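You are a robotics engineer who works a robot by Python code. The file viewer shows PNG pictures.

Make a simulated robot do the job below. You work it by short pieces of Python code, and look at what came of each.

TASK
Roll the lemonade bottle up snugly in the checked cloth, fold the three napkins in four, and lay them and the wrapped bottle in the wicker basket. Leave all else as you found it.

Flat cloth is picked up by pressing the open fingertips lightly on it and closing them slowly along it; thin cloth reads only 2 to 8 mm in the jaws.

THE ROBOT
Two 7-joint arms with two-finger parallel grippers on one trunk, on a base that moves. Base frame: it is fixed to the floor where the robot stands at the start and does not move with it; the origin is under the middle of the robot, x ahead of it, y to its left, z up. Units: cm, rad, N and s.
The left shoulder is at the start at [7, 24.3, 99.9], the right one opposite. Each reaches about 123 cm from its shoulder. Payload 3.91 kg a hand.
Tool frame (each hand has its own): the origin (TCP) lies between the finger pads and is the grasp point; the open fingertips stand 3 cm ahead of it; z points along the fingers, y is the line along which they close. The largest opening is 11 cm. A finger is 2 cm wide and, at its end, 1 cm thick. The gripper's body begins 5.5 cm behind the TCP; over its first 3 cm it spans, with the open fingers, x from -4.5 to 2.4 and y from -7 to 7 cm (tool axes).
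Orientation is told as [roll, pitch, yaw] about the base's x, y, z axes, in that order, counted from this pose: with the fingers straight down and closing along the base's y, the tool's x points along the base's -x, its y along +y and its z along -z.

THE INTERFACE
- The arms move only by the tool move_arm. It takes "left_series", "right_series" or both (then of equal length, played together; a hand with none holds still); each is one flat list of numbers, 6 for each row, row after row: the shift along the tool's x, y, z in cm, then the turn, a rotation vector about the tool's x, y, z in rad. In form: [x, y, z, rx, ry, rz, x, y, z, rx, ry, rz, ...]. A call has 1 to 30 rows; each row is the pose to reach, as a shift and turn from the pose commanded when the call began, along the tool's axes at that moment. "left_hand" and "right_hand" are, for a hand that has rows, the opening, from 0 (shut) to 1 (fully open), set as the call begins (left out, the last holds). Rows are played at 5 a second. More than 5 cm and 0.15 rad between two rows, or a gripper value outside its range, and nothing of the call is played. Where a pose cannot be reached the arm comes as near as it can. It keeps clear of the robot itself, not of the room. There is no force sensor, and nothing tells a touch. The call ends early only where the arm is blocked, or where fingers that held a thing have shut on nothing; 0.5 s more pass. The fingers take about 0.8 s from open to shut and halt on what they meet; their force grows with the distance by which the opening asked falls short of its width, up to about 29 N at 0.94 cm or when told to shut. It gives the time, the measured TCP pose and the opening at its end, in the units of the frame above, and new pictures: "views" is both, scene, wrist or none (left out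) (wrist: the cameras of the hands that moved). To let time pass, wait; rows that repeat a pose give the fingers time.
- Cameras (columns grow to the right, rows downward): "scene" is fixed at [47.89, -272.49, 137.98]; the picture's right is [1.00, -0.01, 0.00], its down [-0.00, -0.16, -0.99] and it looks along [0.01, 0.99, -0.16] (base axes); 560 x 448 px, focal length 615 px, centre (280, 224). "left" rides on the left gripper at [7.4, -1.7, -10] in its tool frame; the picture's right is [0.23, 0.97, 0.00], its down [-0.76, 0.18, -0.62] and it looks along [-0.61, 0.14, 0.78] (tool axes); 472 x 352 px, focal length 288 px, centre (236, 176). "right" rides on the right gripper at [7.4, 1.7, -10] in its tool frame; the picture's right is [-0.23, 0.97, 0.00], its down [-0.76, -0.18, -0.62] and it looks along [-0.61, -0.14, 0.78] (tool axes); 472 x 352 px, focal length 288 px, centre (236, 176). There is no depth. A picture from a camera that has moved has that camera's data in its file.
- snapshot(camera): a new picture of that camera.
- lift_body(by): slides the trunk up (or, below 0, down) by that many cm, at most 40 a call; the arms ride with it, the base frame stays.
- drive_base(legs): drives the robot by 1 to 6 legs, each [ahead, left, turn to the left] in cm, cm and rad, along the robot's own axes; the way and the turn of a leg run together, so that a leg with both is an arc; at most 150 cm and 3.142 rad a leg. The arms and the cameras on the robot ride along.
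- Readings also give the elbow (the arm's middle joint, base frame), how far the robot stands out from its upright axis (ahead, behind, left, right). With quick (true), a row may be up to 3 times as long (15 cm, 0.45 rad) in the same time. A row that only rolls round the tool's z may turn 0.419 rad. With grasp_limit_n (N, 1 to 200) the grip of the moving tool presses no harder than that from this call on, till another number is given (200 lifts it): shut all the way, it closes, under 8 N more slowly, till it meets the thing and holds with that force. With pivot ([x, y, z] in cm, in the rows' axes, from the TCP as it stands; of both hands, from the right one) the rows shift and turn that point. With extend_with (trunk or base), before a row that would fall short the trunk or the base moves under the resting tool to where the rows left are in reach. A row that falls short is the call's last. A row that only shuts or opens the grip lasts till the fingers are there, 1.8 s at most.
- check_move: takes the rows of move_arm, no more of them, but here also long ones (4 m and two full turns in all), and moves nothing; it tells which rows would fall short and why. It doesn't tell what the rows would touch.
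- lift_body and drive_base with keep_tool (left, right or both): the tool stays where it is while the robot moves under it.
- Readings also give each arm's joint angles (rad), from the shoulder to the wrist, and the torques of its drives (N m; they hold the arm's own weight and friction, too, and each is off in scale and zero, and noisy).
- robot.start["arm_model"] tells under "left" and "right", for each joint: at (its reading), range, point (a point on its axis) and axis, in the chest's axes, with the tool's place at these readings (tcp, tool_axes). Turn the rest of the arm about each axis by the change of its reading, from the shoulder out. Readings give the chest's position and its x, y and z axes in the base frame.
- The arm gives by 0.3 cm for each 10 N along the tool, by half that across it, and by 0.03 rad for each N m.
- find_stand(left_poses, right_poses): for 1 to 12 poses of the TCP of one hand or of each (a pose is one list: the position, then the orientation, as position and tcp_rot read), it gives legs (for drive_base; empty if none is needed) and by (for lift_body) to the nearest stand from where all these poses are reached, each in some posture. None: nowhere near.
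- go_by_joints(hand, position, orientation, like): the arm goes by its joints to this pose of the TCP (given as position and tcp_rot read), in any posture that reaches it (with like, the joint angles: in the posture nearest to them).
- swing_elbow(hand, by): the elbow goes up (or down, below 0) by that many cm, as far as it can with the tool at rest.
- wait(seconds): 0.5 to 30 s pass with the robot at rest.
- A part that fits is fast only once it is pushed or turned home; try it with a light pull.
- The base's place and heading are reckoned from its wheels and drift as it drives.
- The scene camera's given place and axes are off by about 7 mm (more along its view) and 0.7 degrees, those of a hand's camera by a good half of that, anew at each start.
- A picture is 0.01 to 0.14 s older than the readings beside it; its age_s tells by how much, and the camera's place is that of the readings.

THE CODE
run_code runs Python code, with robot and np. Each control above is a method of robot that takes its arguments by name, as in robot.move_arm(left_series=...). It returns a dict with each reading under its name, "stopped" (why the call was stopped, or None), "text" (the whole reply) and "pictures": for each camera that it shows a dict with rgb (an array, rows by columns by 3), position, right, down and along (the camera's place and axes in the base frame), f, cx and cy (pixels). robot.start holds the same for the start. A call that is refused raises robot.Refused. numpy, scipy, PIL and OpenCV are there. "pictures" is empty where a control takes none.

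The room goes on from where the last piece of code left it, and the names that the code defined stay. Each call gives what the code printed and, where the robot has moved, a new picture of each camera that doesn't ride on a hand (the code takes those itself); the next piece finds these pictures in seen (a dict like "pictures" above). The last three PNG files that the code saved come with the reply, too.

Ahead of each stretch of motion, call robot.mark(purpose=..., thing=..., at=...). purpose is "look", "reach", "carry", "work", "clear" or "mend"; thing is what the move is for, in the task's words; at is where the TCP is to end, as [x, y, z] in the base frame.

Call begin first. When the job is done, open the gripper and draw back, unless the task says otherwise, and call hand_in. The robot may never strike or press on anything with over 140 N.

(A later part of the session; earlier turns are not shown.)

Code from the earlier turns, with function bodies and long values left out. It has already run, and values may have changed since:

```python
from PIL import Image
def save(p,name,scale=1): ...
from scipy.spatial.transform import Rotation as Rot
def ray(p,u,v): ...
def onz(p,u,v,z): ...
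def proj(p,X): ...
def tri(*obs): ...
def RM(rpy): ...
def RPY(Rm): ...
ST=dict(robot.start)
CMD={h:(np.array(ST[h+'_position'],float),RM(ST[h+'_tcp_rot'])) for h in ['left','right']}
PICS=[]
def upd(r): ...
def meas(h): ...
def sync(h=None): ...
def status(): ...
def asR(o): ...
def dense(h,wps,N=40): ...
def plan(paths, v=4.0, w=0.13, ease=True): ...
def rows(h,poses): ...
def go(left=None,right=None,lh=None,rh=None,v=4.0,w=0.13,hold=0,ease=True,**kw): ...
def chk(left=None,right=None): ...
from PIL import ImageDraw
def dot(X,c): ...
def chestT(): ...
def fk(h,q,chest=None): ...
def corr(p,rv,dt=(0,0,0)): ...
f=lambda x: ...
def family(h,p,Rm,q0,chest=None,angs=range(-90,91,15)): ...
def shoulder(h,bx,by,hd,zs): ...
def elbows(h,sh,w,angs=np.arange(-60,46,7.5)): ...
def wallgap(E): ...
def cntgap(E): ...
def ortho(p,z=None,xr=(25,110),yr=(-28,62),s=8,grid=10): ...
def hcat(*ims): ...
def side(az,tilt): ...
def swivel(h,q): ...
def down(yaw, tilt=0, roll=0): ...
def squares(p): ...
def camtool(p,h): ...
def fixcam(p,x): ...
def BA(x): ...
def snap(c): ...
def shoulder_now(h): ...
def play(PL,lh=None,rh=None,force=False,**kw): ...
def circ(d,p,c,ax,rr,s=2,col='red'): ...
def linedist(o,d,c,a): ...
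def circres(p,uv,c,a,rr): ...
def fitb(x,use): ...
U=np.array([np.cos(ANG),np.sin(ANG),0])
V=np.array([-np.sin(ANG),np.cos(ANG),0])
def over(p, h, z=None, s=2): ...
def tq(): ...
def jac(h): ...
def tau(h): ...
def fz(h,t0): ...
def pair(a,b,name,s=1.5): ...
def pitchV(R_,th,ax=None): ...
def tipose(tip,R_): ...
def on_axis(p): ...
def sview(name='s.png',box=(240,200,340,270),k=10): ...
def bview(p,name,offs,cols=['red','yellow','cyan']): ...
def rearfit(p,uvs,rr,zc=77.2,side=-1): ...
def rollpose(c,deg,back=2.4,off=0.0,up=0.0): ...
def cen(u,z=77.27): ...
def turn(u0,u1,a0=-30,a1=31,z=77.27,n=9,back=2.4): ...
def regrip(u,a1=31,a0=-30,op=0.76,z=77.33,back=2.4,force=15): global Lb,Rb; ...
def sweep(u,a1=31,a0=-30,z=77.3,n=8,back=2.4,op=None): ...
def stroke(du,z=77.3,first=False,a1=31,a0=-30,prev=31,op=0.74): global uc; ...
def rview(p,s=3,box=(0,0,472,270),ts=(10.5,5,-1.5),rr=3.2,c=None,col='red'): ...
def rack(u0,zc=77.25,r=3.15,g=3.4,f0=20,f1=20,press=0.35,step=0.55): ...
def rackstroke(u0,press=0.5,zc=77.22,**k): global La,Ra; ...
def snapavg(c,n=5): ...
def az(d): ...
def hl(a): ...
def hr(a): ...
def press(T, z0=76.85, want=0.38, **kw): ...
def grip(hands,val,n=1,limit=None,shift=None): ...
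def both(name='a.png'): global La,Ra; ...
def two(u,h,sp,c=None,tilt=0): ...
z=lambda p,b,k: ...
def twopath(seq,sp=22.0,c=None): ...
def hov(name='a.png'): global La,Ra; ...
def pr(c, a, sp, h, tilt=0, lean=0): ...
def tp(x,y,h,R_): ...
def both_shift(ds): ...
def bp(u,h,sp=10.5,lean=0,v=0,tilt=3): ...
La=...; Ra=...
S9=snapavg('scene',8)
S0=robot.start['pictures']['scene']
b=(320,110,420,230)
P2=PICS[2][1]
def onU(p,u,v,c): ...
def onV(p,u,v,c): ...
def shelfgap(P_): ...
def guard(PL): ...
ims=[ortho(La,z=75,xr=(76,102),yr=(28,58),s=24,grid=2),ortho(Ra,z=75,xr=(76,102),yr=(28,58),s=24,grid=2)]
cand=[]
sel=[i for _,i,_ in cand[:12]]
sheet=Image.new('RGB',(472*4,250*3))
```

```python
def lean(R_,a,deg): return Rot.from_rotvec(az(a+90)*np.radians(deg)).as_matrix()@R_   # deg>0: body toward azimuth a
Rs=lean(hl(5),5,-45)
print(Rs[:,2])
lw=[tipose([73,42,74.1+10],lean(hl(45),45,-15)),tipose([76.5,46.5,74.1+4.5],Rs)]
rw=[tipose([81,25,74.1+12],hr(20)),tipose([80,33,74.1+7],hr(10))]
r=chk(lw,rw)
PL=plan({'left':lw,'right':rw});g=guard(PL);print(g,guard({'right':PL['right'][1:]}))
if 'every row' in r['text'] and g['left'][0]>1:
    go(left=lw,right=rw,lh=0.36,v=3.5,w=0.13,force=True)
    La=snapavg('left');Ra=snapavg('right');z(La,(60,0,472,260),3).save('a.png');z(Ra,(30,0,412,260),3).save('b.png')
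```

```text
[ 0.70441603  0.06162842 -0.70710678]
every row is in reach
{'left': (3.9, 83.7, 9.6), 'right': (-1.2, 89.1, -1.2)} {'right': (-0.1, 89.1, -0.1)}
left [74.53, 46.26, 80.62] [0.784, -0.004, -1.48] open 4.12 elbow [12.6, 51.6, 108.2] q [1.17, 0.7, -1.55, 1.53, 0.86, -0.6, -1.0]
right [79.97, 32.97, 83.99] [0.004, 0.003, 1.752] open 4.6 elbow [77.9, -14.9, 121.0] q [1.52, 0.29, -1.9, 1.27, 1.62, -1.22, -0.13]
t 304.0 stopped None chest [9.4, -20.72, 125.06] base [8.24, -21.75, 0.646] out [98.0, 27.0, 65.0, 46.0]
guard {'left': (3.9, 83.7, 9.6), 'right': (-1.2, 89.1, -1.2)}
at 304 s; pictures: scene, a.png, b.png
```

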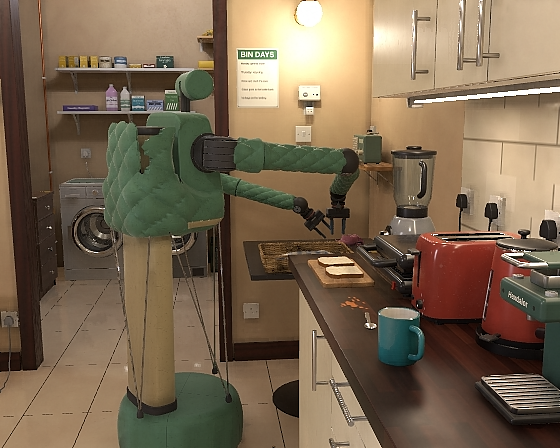

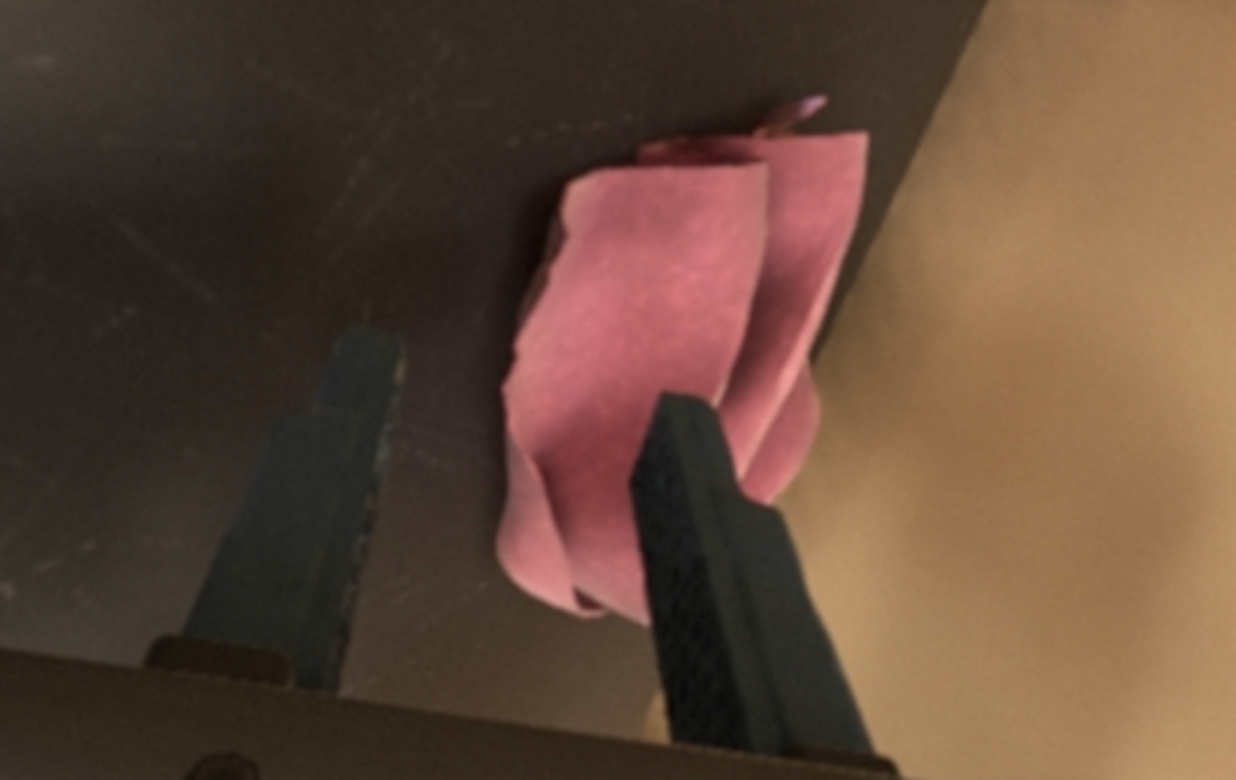

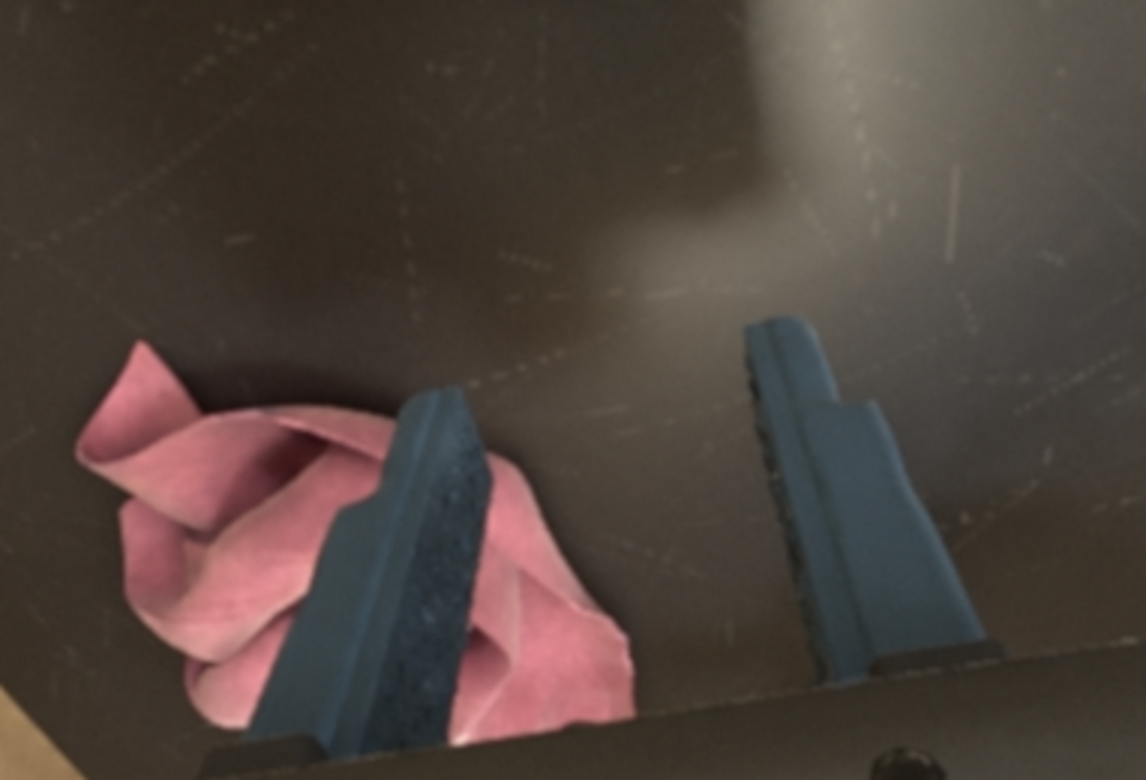

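```python
print([(i,c_) for i,(c_,p_) in list(enumerate(PICS))[-8:]])
Lp=PICS[-5][1];Rp_=PICS[-4][1]
print(Lp['position'],Rp_['position'])
def zc(x,y,b,k): return (b[0]+x/k,b[1]+y/k)
for nm,(a_,b_) in {'tip':((413,585),(140,340)),'turn':((460,650),(78,450))}.items():
    print(nm,tri((Lp,*zc(*a_,(60,0),3)),(Ra,*zc(*b_,(30,0),3))))
print('far tip',onz(La,*zc(825,100,(60,0),3),74.4),onz(La,*zc(825,100,(60,0),3),75.4))
hcat(ortho(Ra,z=74.5,xr=(78,100),yr=(28,50),s=30,grid=2),ortho(PICS[101][1],z=74.5,xr=(78,100),yr=(28,50),s=30,grid=2)).save('b.png')
S9=snapavg('scene',8);z(S9,(325,215,375,255),18).save('s.png')
```

```text
[(204, 'right'), (205, 'left'), (206, 'right'), (207, 'left'), (208, 'right'), (209, 'scene'), (210, 'left'), (211, 'right')]
[ 67.18004254  36.34851359 101.46086951] [ 88.04042833  17.9303959  101.5688997 ]
tip (array([91.36, 34.43, 74.6 ]), [array([-0.1, -0.2]), array([-0.2,  0.2])])
turn (array([93.21, 36.6 , 76.12]), [array([-0.2, -1.1]), array([-1.5,  1.3])])
far tip [91.21816262 51.5700009  74.4       ] [89.10606689 51.67490799 75.4       ]
at 304 s; pictures: b.png, s.png
```

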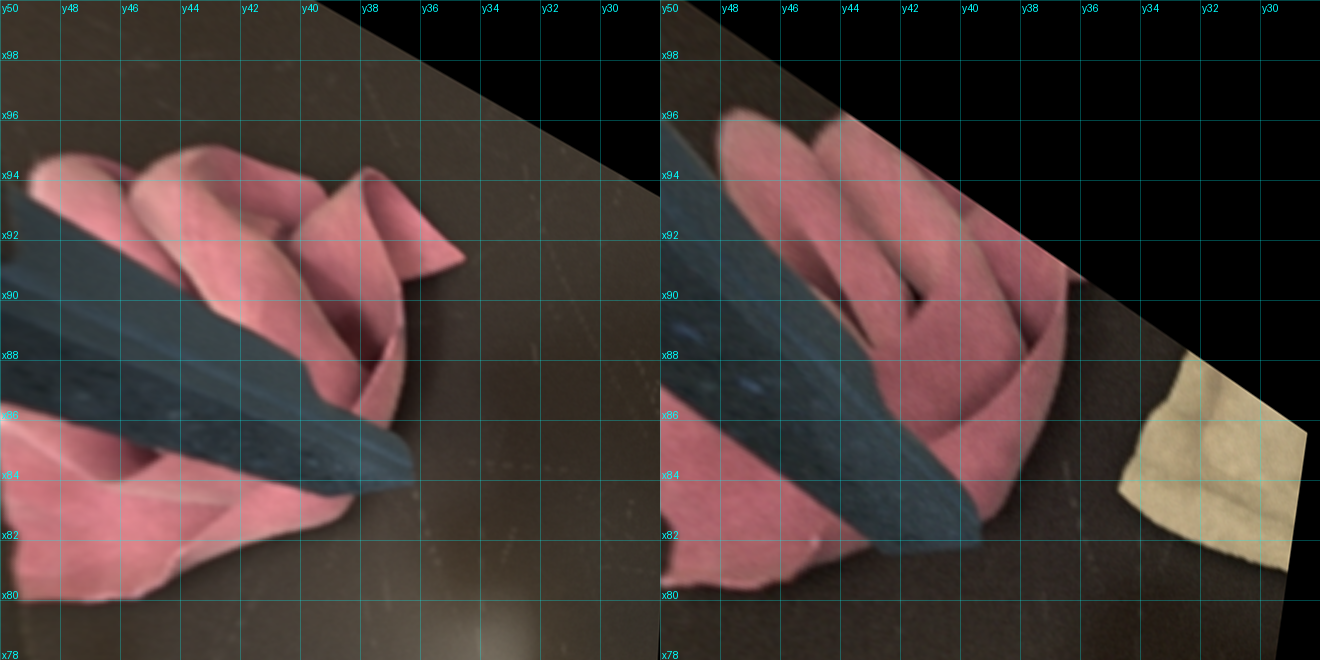

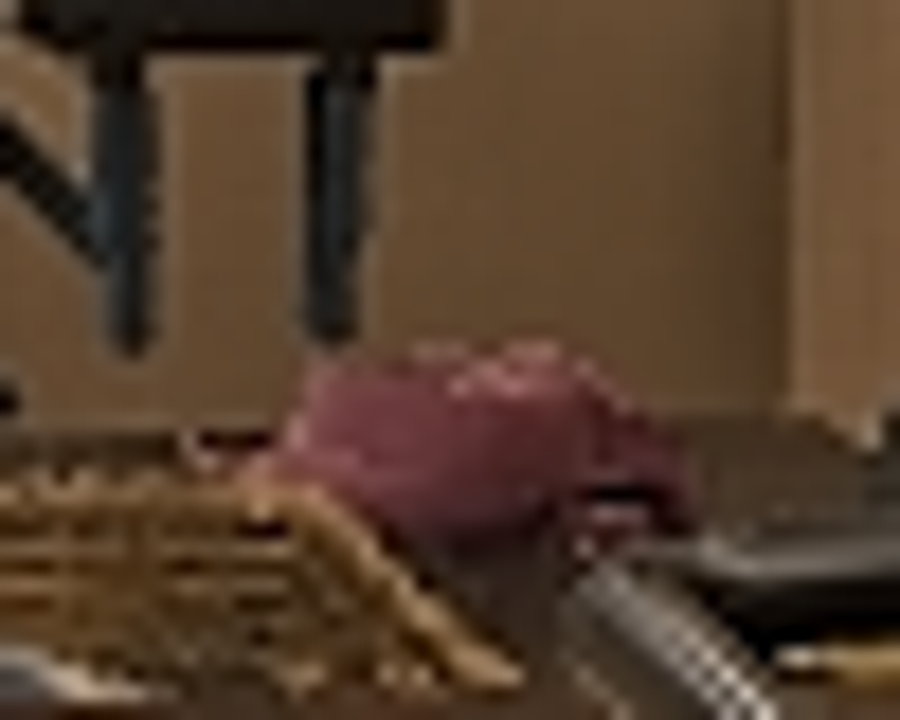

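```python
Rs=lean(hl(5),5,-18)
lw=[tipose([80.2,47.0,74.1+5.5],Rs),tipose([81.4,47.2,74.1+1.2],Rs)]
rw=[tipose([77,28,74.1+8],hr(8)),tipose([75,24,74.1+9],hr(5.5))]
r=chk(lw,rw);PL=plan({'left':lw,'right':rw});print(guard(PL))
if 'every row' in r['text']:
    go(left=lw,right=rw,lh=0.42,v=2.5,w=0.12)
    La=snapavg('left');z(La,(60,0,472,260),2).save('b.png')
    grip(['left'],0,n=7,limit=14)
    La=snapavg('left');z(La,(60,0,472,260),2).save('a.png')
```

```text
every row is in reach
{'left': (4.2, 91.7, 14.1), 'right': (6.6, 88.2, 6.6)}
left [80.56, 47.05, 78.07] [0.311, -0.002, -1.485] open 4.62 elbow [25.8, 47.2, 111.4] q [1.3, 0.46, -1.65, 1.17, 1.34, -0.98, -1.35]
right [75.06, 23.89, 86.08] [0.003, 0.002, 1.67] open 4.6 elbow [80.9, -23.1, 124.1] q [1.58, 0.45, -1.94, 1.6, 1.56, -1.2, 0.13]
t 306.4 stopped None chest [9.53, -20.83, 124.99] base [8.24, -21.75, 0.646] out [104.0, 27.0, 54.0, 54.0]
guard {'left': (4.1, 91.7, 13.7), 'right': (6.6, 88.2, 6.6)}
open {'left': 0.19} 309.8
at 310 s; pictures: scene, b.png, a.png
```

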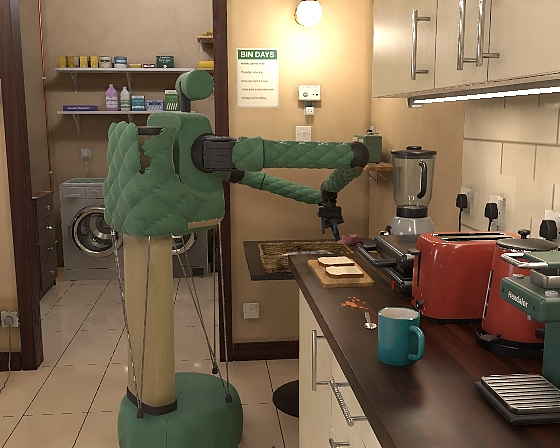

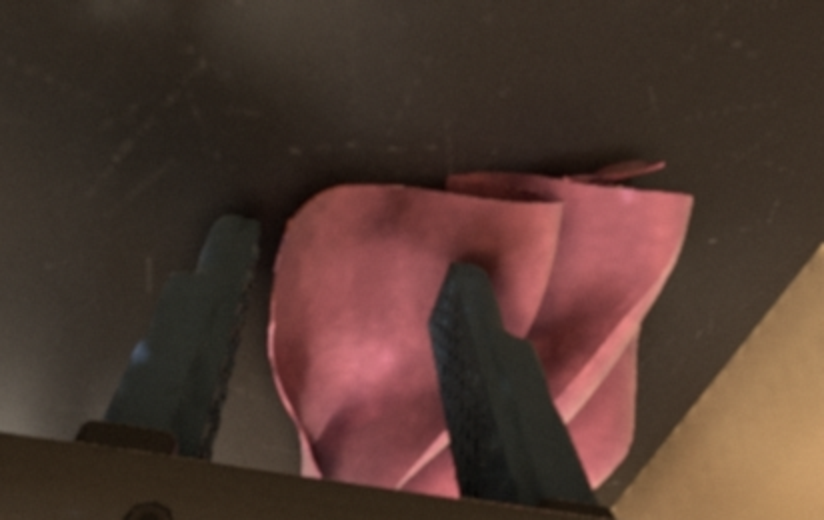

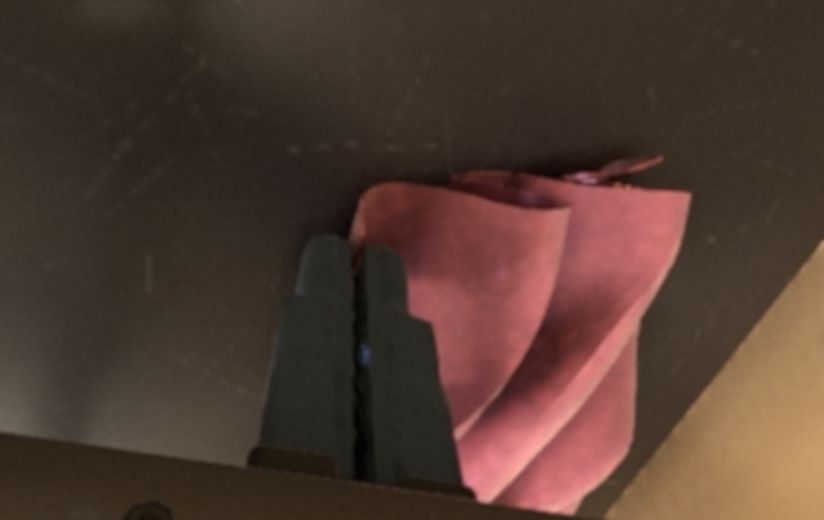

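```python
lw=[tipose([79.5,46.3,74.1+4],Rs),tipose([73,42,74.1+18],lean(hl(10),5,-8)),tipose([66,36,74.1+35],hl(20))]
Rv=down(np.radians(95.5),np.radians(35))
rw=[tipose([74,22,74.1+11],hr(5.5)),tipose([71,19,74.1+16],down(np.radians(95.5),np.radians(20))),tipose([68,17,74.1+21],Rv)]
r=chk(lw,rw);PL=plan({'left':lw,'right':rw});print(guard(PL))
if 'every row' in r['text']:
    robot.mark(purpose='work',thing='pink napkin',at=[66,36,112])
    go(left=lw,right=rw,rh=0.42,v=3.5,w=0.12,hold=4)
    La=snapavg('left');Ra=snapavg('right');hcat(Image.fromarray(La['rgb']).resize((708,528)),Image.fromarray(Ra['rgb']).resize((708,528))).save('a.png')
    S9=snapavg('scene');z(S9,(270,160,370,260),9).save('s.png')
```

```text
every row is in reach
{'left': (4.1, 89.9, 12.6), 'right': (8.4, 77.1, 10.2)}
left [66.05, 35.84, 112.01] [0.002, 0.002, -1.225] open 0.19 elbow [18.0, 52.5, 129.9] q [1.68, 0.64, -1.59, 1.71, 1.65, -1.6, -0.79]
right [68.19, 15.27, 97.53] [0.002, -0.607, 1.667] open 4.6 elbow [82.4, -43.0, 124.7] q [1.58, 0.82, -1.82, 2.1, 1.23, -0.78, 0.38]
t 314.1 stopped None chest [9.42, -21.04, 125.0] base [8.24, -21.75, 0.646] out [87.0, 27.0, 62.0, 70.0]
guard {'left': (4.1, 90.2, 12.6), 'right': (8.4, 77.3, 10.2)}
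at 318 s; pictures: scene, a.png, s.png
```

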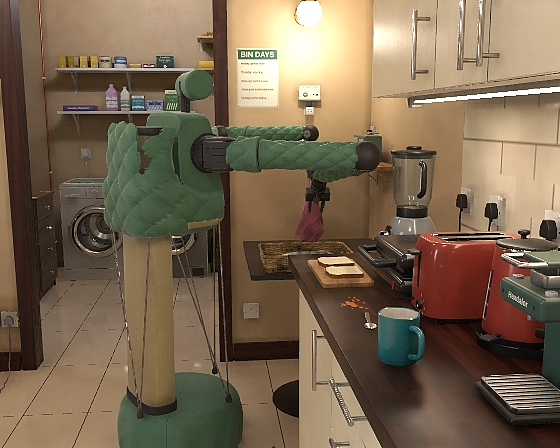

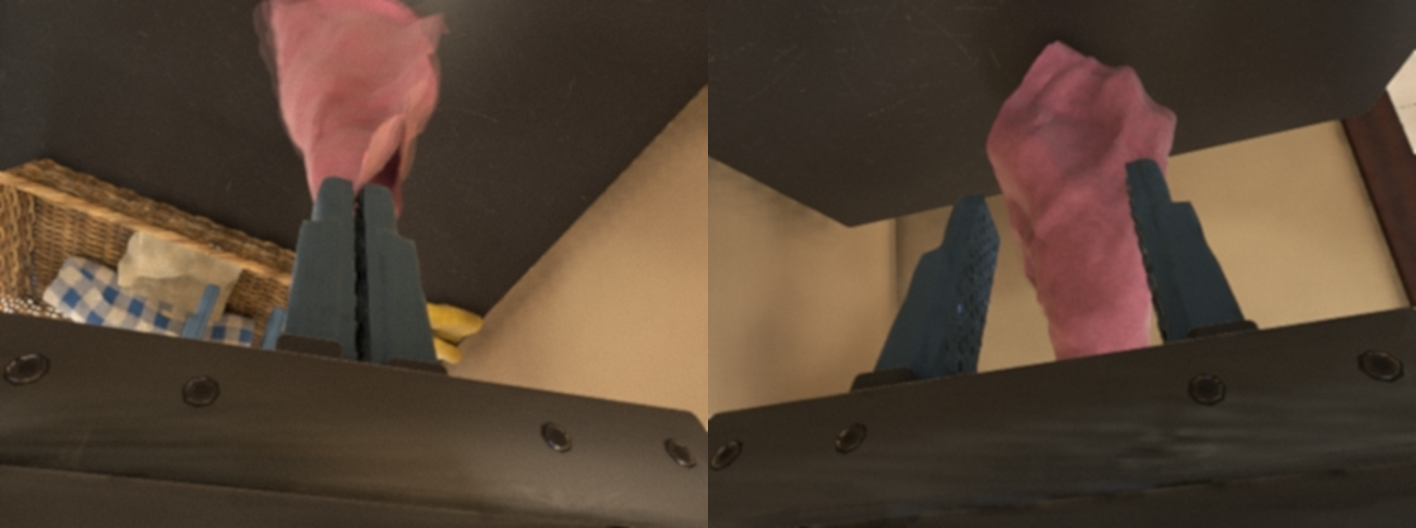

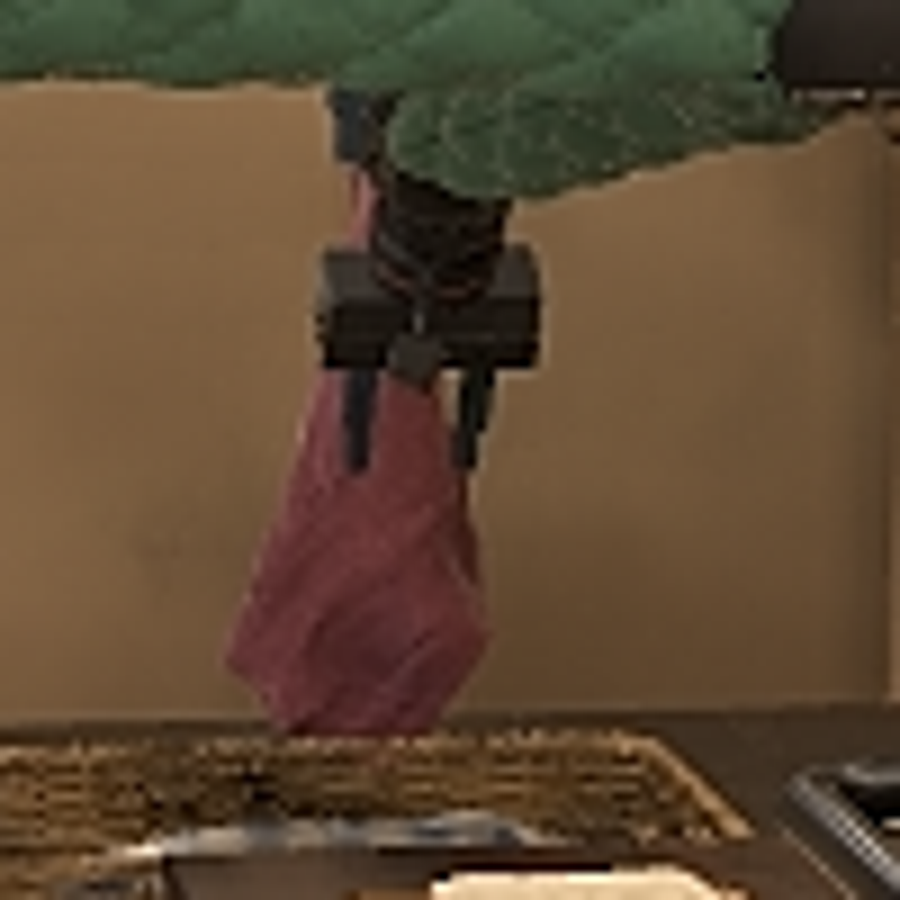

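```python
La=snap('left');Ra=snap('right');S9=snap('scene')
hcat(z(La,(130,0,350,170),4),z(Ra,(130,0,350,250),4)).save('a.png')
z(S9,(280,160,350,260),9).save('s.png')
La2=snap('left');print(np.abs(La2['rgb'].astype(float)-La['rgb'])[:120,170:300].mean(),np.abs(La2['rgb'].astype(float)-La['rgb'])[:120,20:120].mean())
```

```text
2.6370726495726498 2.5686388888888887
at 318 s; pictures: a.png, s.png
```

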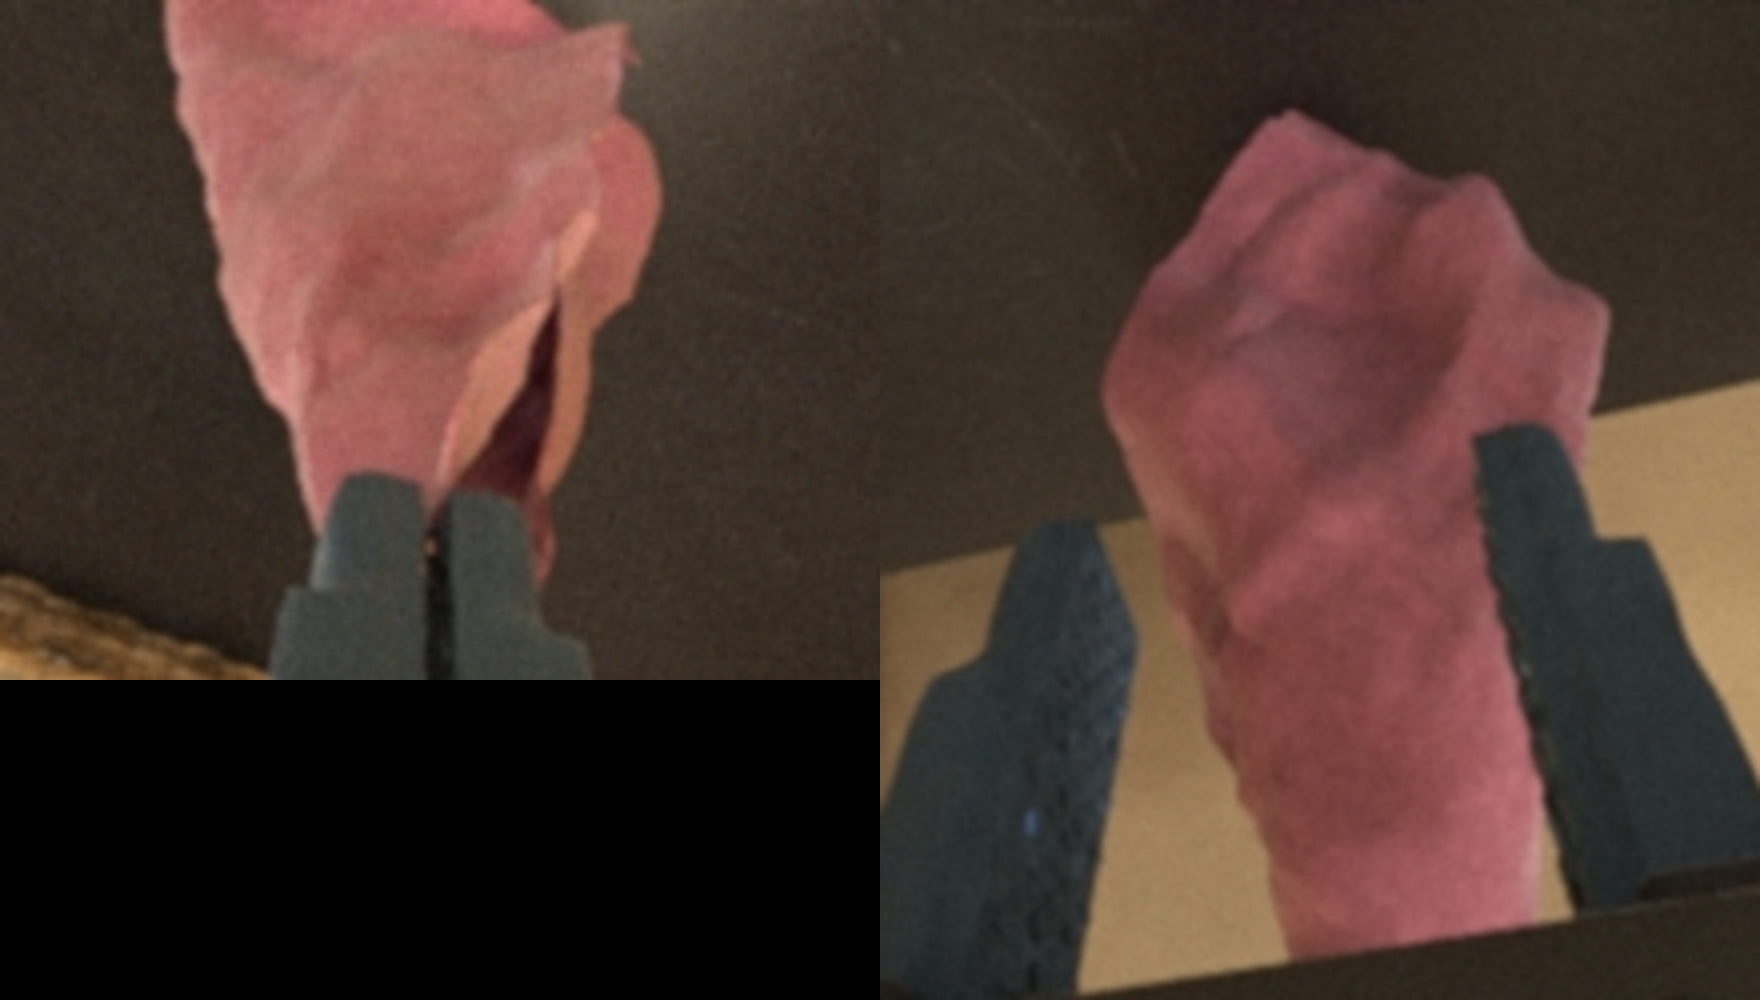

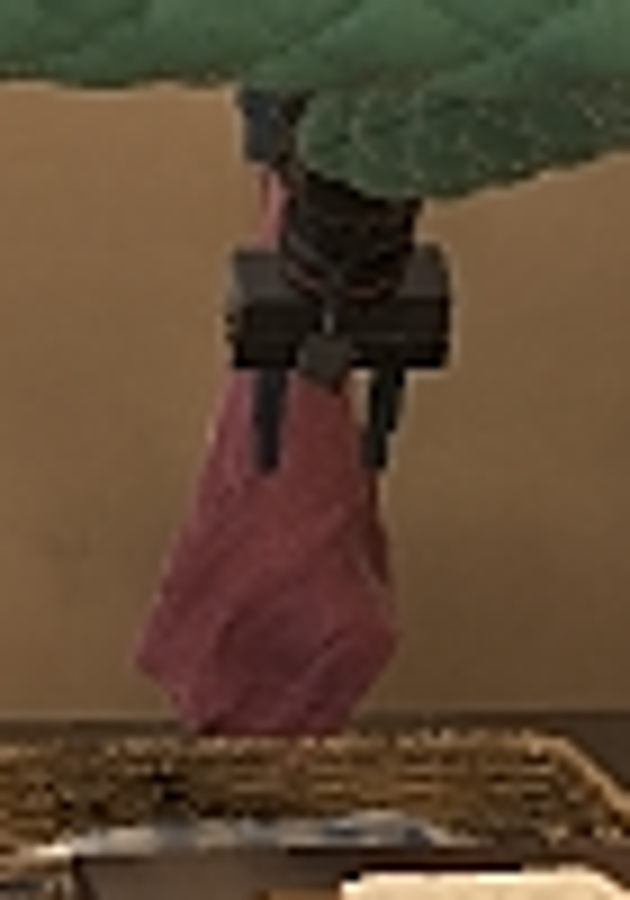

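```python
def ony(p,u,v,y):
    o,d=ray(p,u,v);return (o+d*(y-o[1])/d[1]).round(1)
for y in(33,35,37,39):
    print(y,'low',ony(Ra,232.5,27.5,y),'Rleft',ony(Ra,130+(1103-880)/4,390/4,y),'Rright',ony(Ra,130+(1607-880)/4,310/4,y),'S l',ony(S9,280+135/9,160+660/9,y),'S r',ony(S9,280+395/9,160+635/9,y))
for zz_ in(82,86,90,95,100,105):
    print(zz_,'tipA',onz(La,130+625/4,25/4,zz_).round(1),'tipB',onz(La,130+637/4,62/4,zz_).round(1),'flap',onz(La,130+592/4,212/4,zz_).round(1))
La=snapavg('left',8);z(La,(160,0,320,150),7).save('a.png')
```

```text
33 low [66.6 33.  72.9] Rleft [73.4 33.  81.8] Rright [58.5 33.  82.1] S l [59.3 33.  80.9] S r [73.9 33.  82.2]
35 low [66.5 35.  70.9] Rleft [73.8 35.  80.4] Rright [57.9 35.  80.8] S l [59.4 35.  80.5] S r [74.1 35.  81.8]
37 low [66.5 37.  69. ] Rleft [74.3 37.  79.1] Rright [57.3 37.  79.4] S l [59.5 37.  80.1] S r [74.3 37.  81.4]
39 low [66.4 39.  67. ] Rleft [74.7 39.  77.7] Rright [56.7 39.  78.1] S l [59.6 39.  79.8] S r [74.4 39.  81.1]
82 tipA [70.2 41.1 82. ] tipB [71.1 40.5 82. ] flap [72.6 36.3 82. ]
86 tipA [69.4 41.2 86. ] tipB [70.2 40.7 86. ] flap [71.6 36.9 86. ]
90 tipA [68.5 41.3 90. ] tipB [69.3 40.8 90. ] flap [70.5 37.5 90. ]
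95 tipA [67.5 41.4 95. ] tipB [68.1 41.  95. ] flap [69.2 38.2 95. ]
100 tipA [ 66.5  41.6 100. ] tipB [ 67.   41.3 100. ] flap [ 67.9  38.9 100. ]
105 tipA [ 65.5  41.7 105. ] tipB [ 65.9  41.5 105. ] flap [ 66.5  39.7 105. ]
at 318 s; pictures: a.png
```

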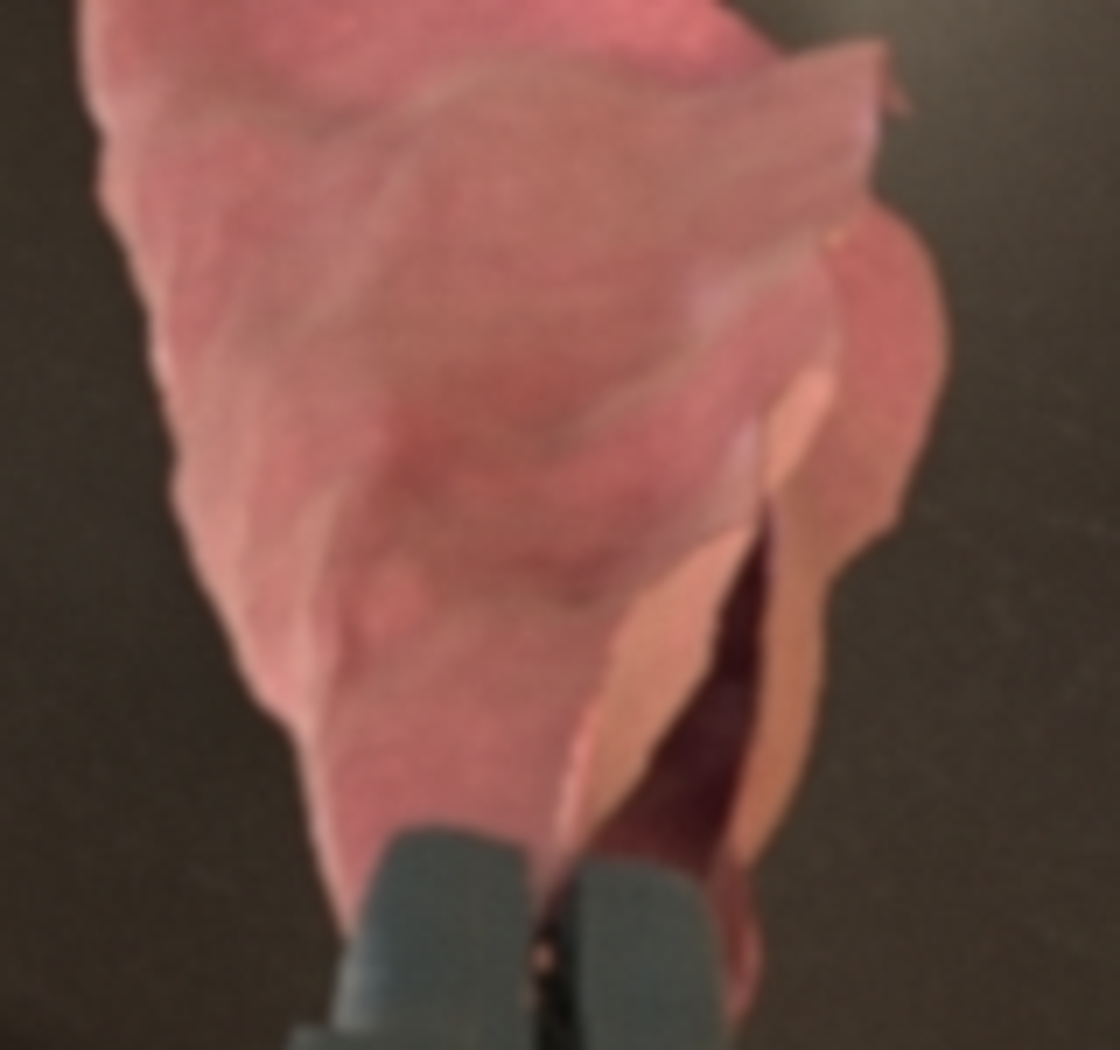

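```python
lw=[tipose([65,37,74.1+40],hl(-20)),tipose([64,38,74.1+42],hl(-95))]
r=chk(lw);PL=plan({'left':lw});print(guard(PL))
if 'every row' in r['text']:
    go(left=lw,v=3,w=0.13,hold=5)
    import time;time.sleep(2)
    La=snapavg('left',3);Ra=snapavg('right',3);S9=snapavg('scene',3)
    hcat(z(La,(130,0,350,170),4),z(Ra,(110,0,370,250),4)).save('a.png')
    z(S9,(270,150,350,250),9).save('s.png')
```

```text
every row is in reach
{'left': (3.7, 74.9, 17.9)}
left [64.08, 37.91, 118.98] [0.002, -0.005, 3.051] open 0.19 elbow [16.2, 53.0, 131.0] q [1.7, 0.68, -1.48, 1.71, 1.69, -1.72, -2.83]
right [68.18, 15.3, 97.52] [0.002, -0.607, 1.667] open 4.6 elbow [82.4, -43.0, 124.7] q [1.58, 0.82, -1.82, 2.1, 1.23, -0.78, 0.38]
t 322.1 stopped None chest [9.41, -21.02, 125.02] base [8.24, -21.75, 0.646] out [90.0, 27.0, 64.0, 70.0]
guard {'left': (3.7, 74.9, 17.9)}
at 323 s; pictures: scene, a.png, s.png
```

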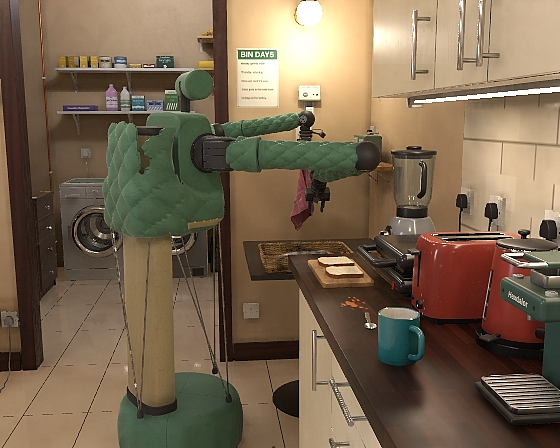

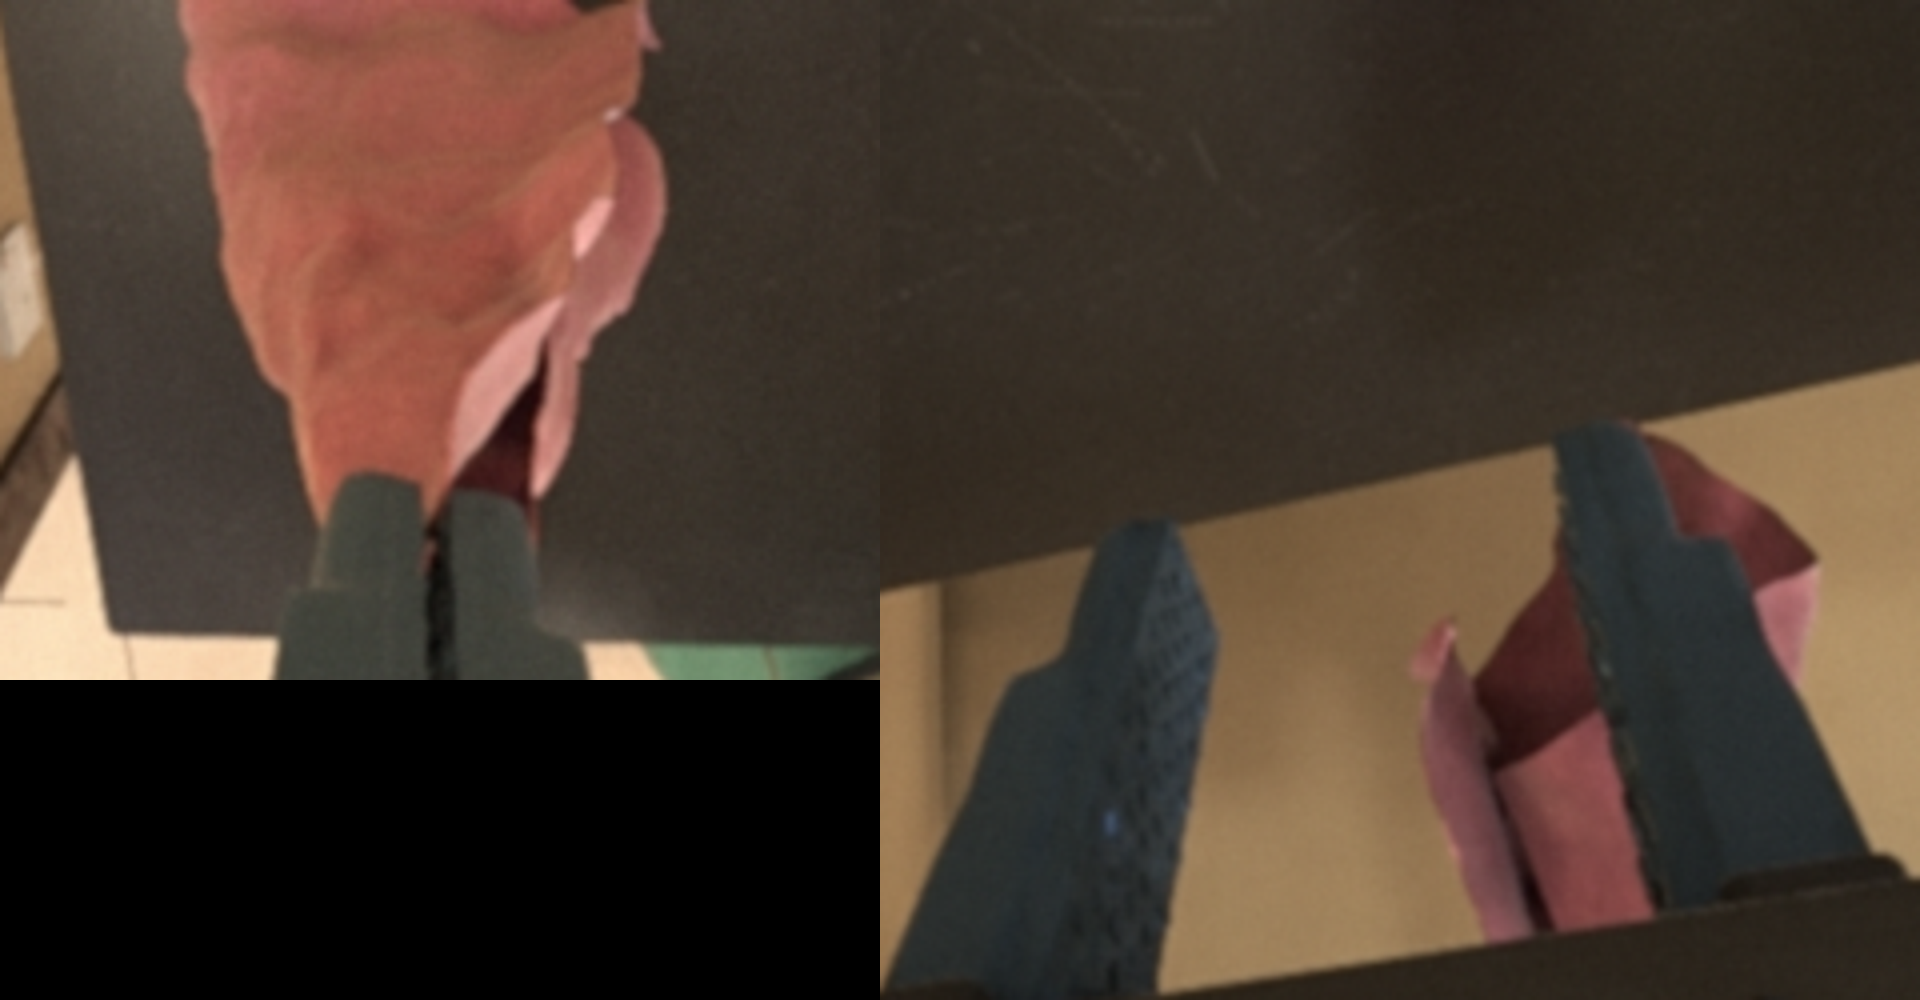

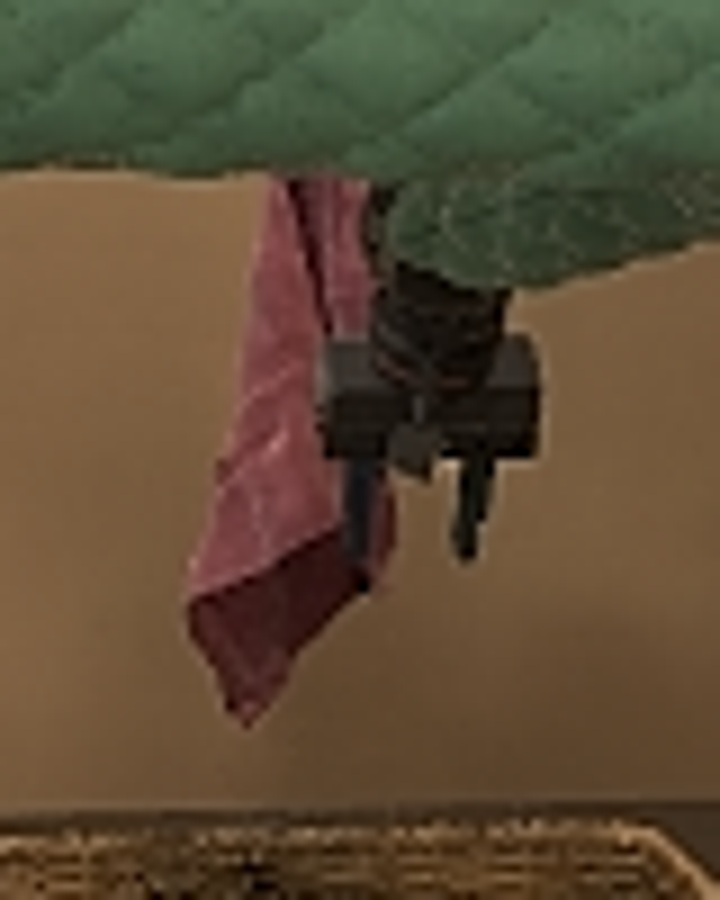

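```python
print(tri((La,130+657/4,46/4),(Ra,110+533/4,672/4)))
print('bottom',[ony(Ra,110+570/4,622/4,y) for y in(30,32,34)])
print('D',[ony(Ra,110+612/4,770/4,y) for y in(33,35,37)],[ony(S9,270+340/9,150+528/9,y) for y in(33,35,37)])
print('low',tri((Ra,110+745/4,420/4),(S9,270+247/9,150+728/9)))
print('left fold',tri((Ra,110+937/4,562/4),(S9,270+190/9,150+603/9)))
Ra=snapavg('right',8);z(Ra,(215,120,305,240),9).save('a.png')
```

```text
(array([67.42, 31.5 , 92.24]), [array([ 1.5, -5.8]), array([ 5.6, -0.2])])
bottom [array([66.9, 30. , 91.6]), array([66.8, 32. , 90.8]), array([66.8, 34. , 90. ])]
D [array([66.4, 33. , 94.7]), array([66.3, 35. , 94.2]), array([66.2, 37. , 93.7])] [array([65.8, 33. , 93.4]), array([65.9, 35. , 93.1]), array([66. , 37. , 92.8])]
low (array([60.23, 38.99, 81.46]), [array([-4.9, -2.3]), array([-1.2, -0.8])])
left fold (array([57.09, 33.19, 89.78]), [array([-3.9, -4.5]), array([-0.6, -1.1])])
at 323 s; pictures: a.png
```

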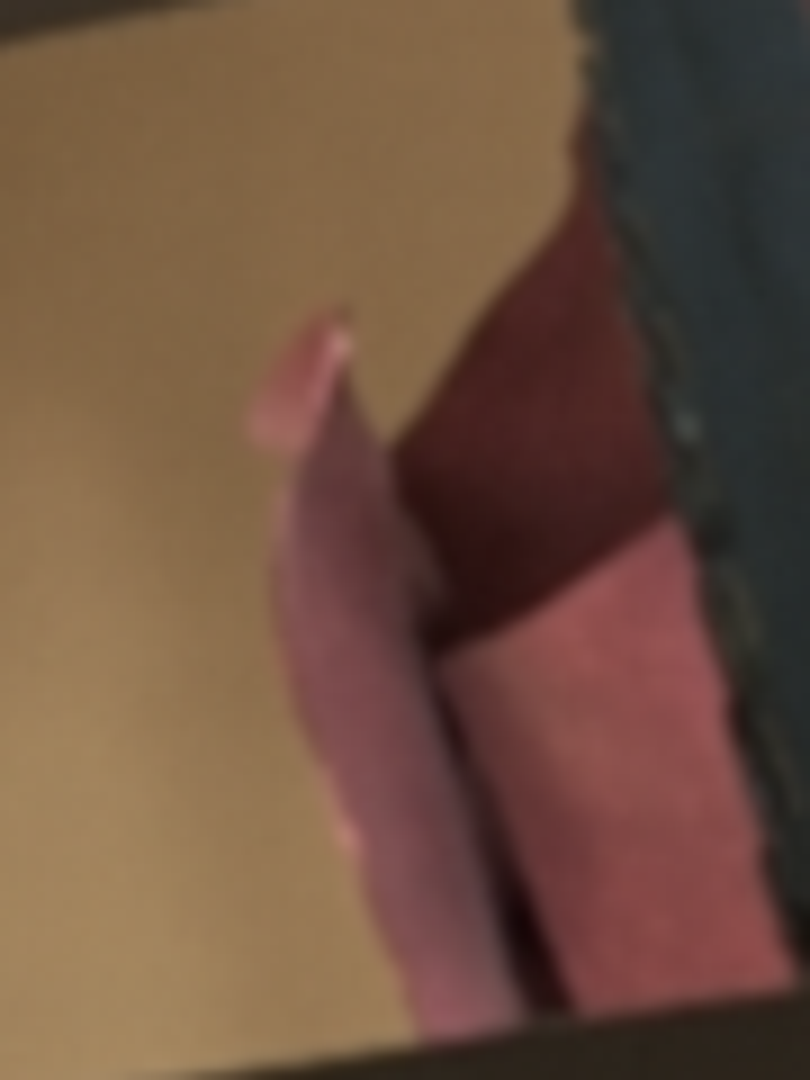

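```python
Rg=down(np.radians(100),np.radians(70));print(Rg.round(2))
tg=np.array([66.9,33.6,92.2])
rw=[tipose(tg-Rg[:,2]*5.0,Rg)]
r=chk(None,rw);PL=plan({'right':rw});print(guard(PL))
if 'every row' in r['text']:
    robot.mark(purpose='reach',thing='pink napkin corner',at=list(tipose(tg,Rg)[0].round(1)))
    go(right=rw,rh=0.27,v=3,w=0.13)
    La=snapavg('left',3);Ra=snapavg('right',3);S9=snapavg('scene',3)
    hcat(z(La,(200,0,400,170),4),z(Ra,(130,0,370,250),4)).save('a.png')
```

```text
[[ 0.06 -0.98 -0.16]
 [-0.34 -0.17  0.93]
 [-0.94  0.   -0.34]]
every row is in reach
{'right': (8.6, 66.5, 17.1)}
left [64.06, 37.91, 118.99] [0.002, -0.005, 3.051] open 0.19 elbow [16.2, 53.0, 131.0] q [1.7, 0.68, -1.48, 1.71, 1.69, -1.72, -2.83]
right [68.29, 26.13, 94.99] [0.005, -1.216, 1.742] open 3.07 elbow [80.6, -40.4, 110.5] q [1.22, 0.75, -1.58, 1.92, 0.81, -0.23, 0.44]
t 324.2 stopped None chest [9.42, -20.98, 124.99] base [8.24, -21.75, 0.646] out [90.0, 27.0, 64.0, 66.0]
guard {'right': (8.6, 66.5, 17.1)}
at 326 s; pictures: scene, a.png
```

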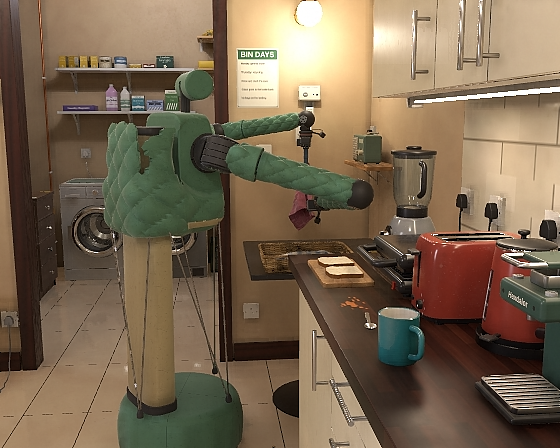

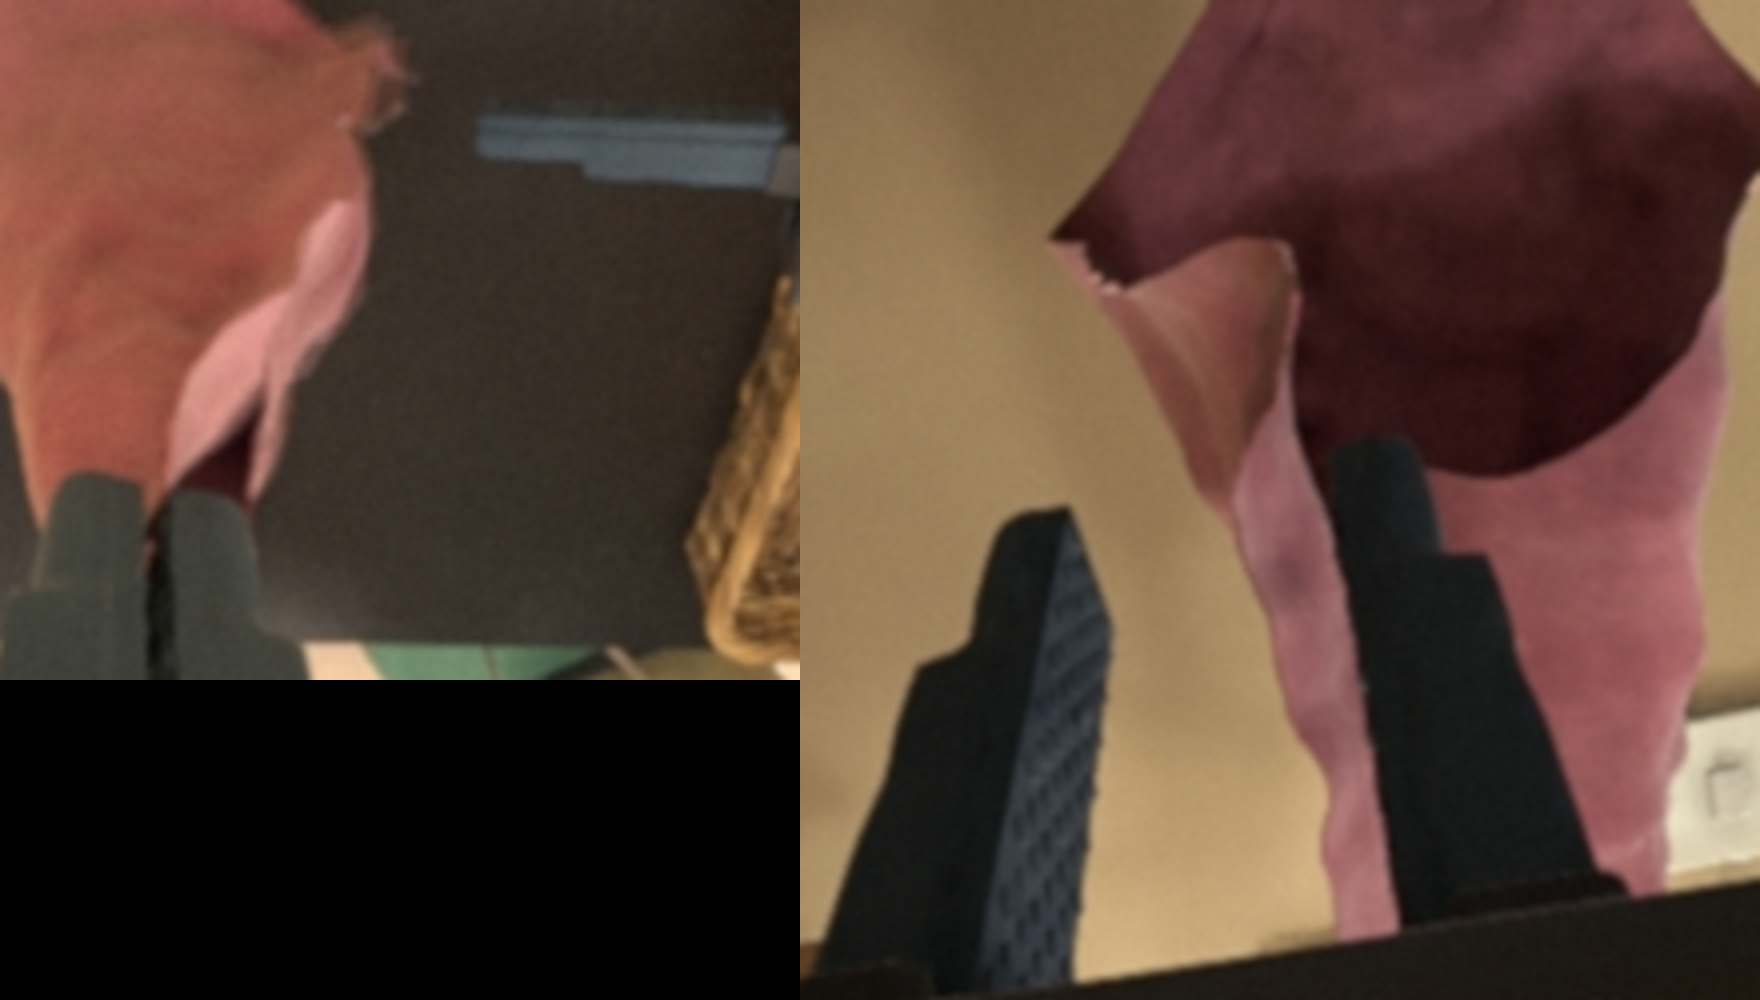

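```python
La=snap('left');Ra=snap('right');La2=snap('left');Ra2=snap('right')
print(np.abs(Ra2['rgb'].astype(float)-Ra['rgb'])[:200,200:400].mean(),np.abs(Ra2['rgb'].astype(float)-Ra['rgb'])[:200,20:120].mean())
def tipsov(p,h,box,k,poses=()):
    im=z(p,box,k);d=ImageDraw.Draw(im)
    for (P_,Rm),o,col in poses:
        for sg in(-1,1):
            c_=np.array([P_+Rm@np.array(q) for q in[[1,sg*o/2,0],[1,sg*o/2,3],[-1,sg*o/2,3],[-1,sg*o/2,0]]])
            d.line([tuple(x) for x in (proj(p,c_)-box[:2])*k],fill=col)
    return im
La=snapavg('left',4);Ra=snapavg('right',4)
ps=[(meas('right'),3.0,'yellow'),(tipose(tg,Rg),3.0,'cyan')]
hcat(tipsov(La,'left',(220,0,400,140),5,ps),tipsov(Ra,'right',(150,0,350,200),5,ps)).save('a.png')
```

```text
4.7126166666666665 5.442366666666667
at 326 s; pictures: a.png
```

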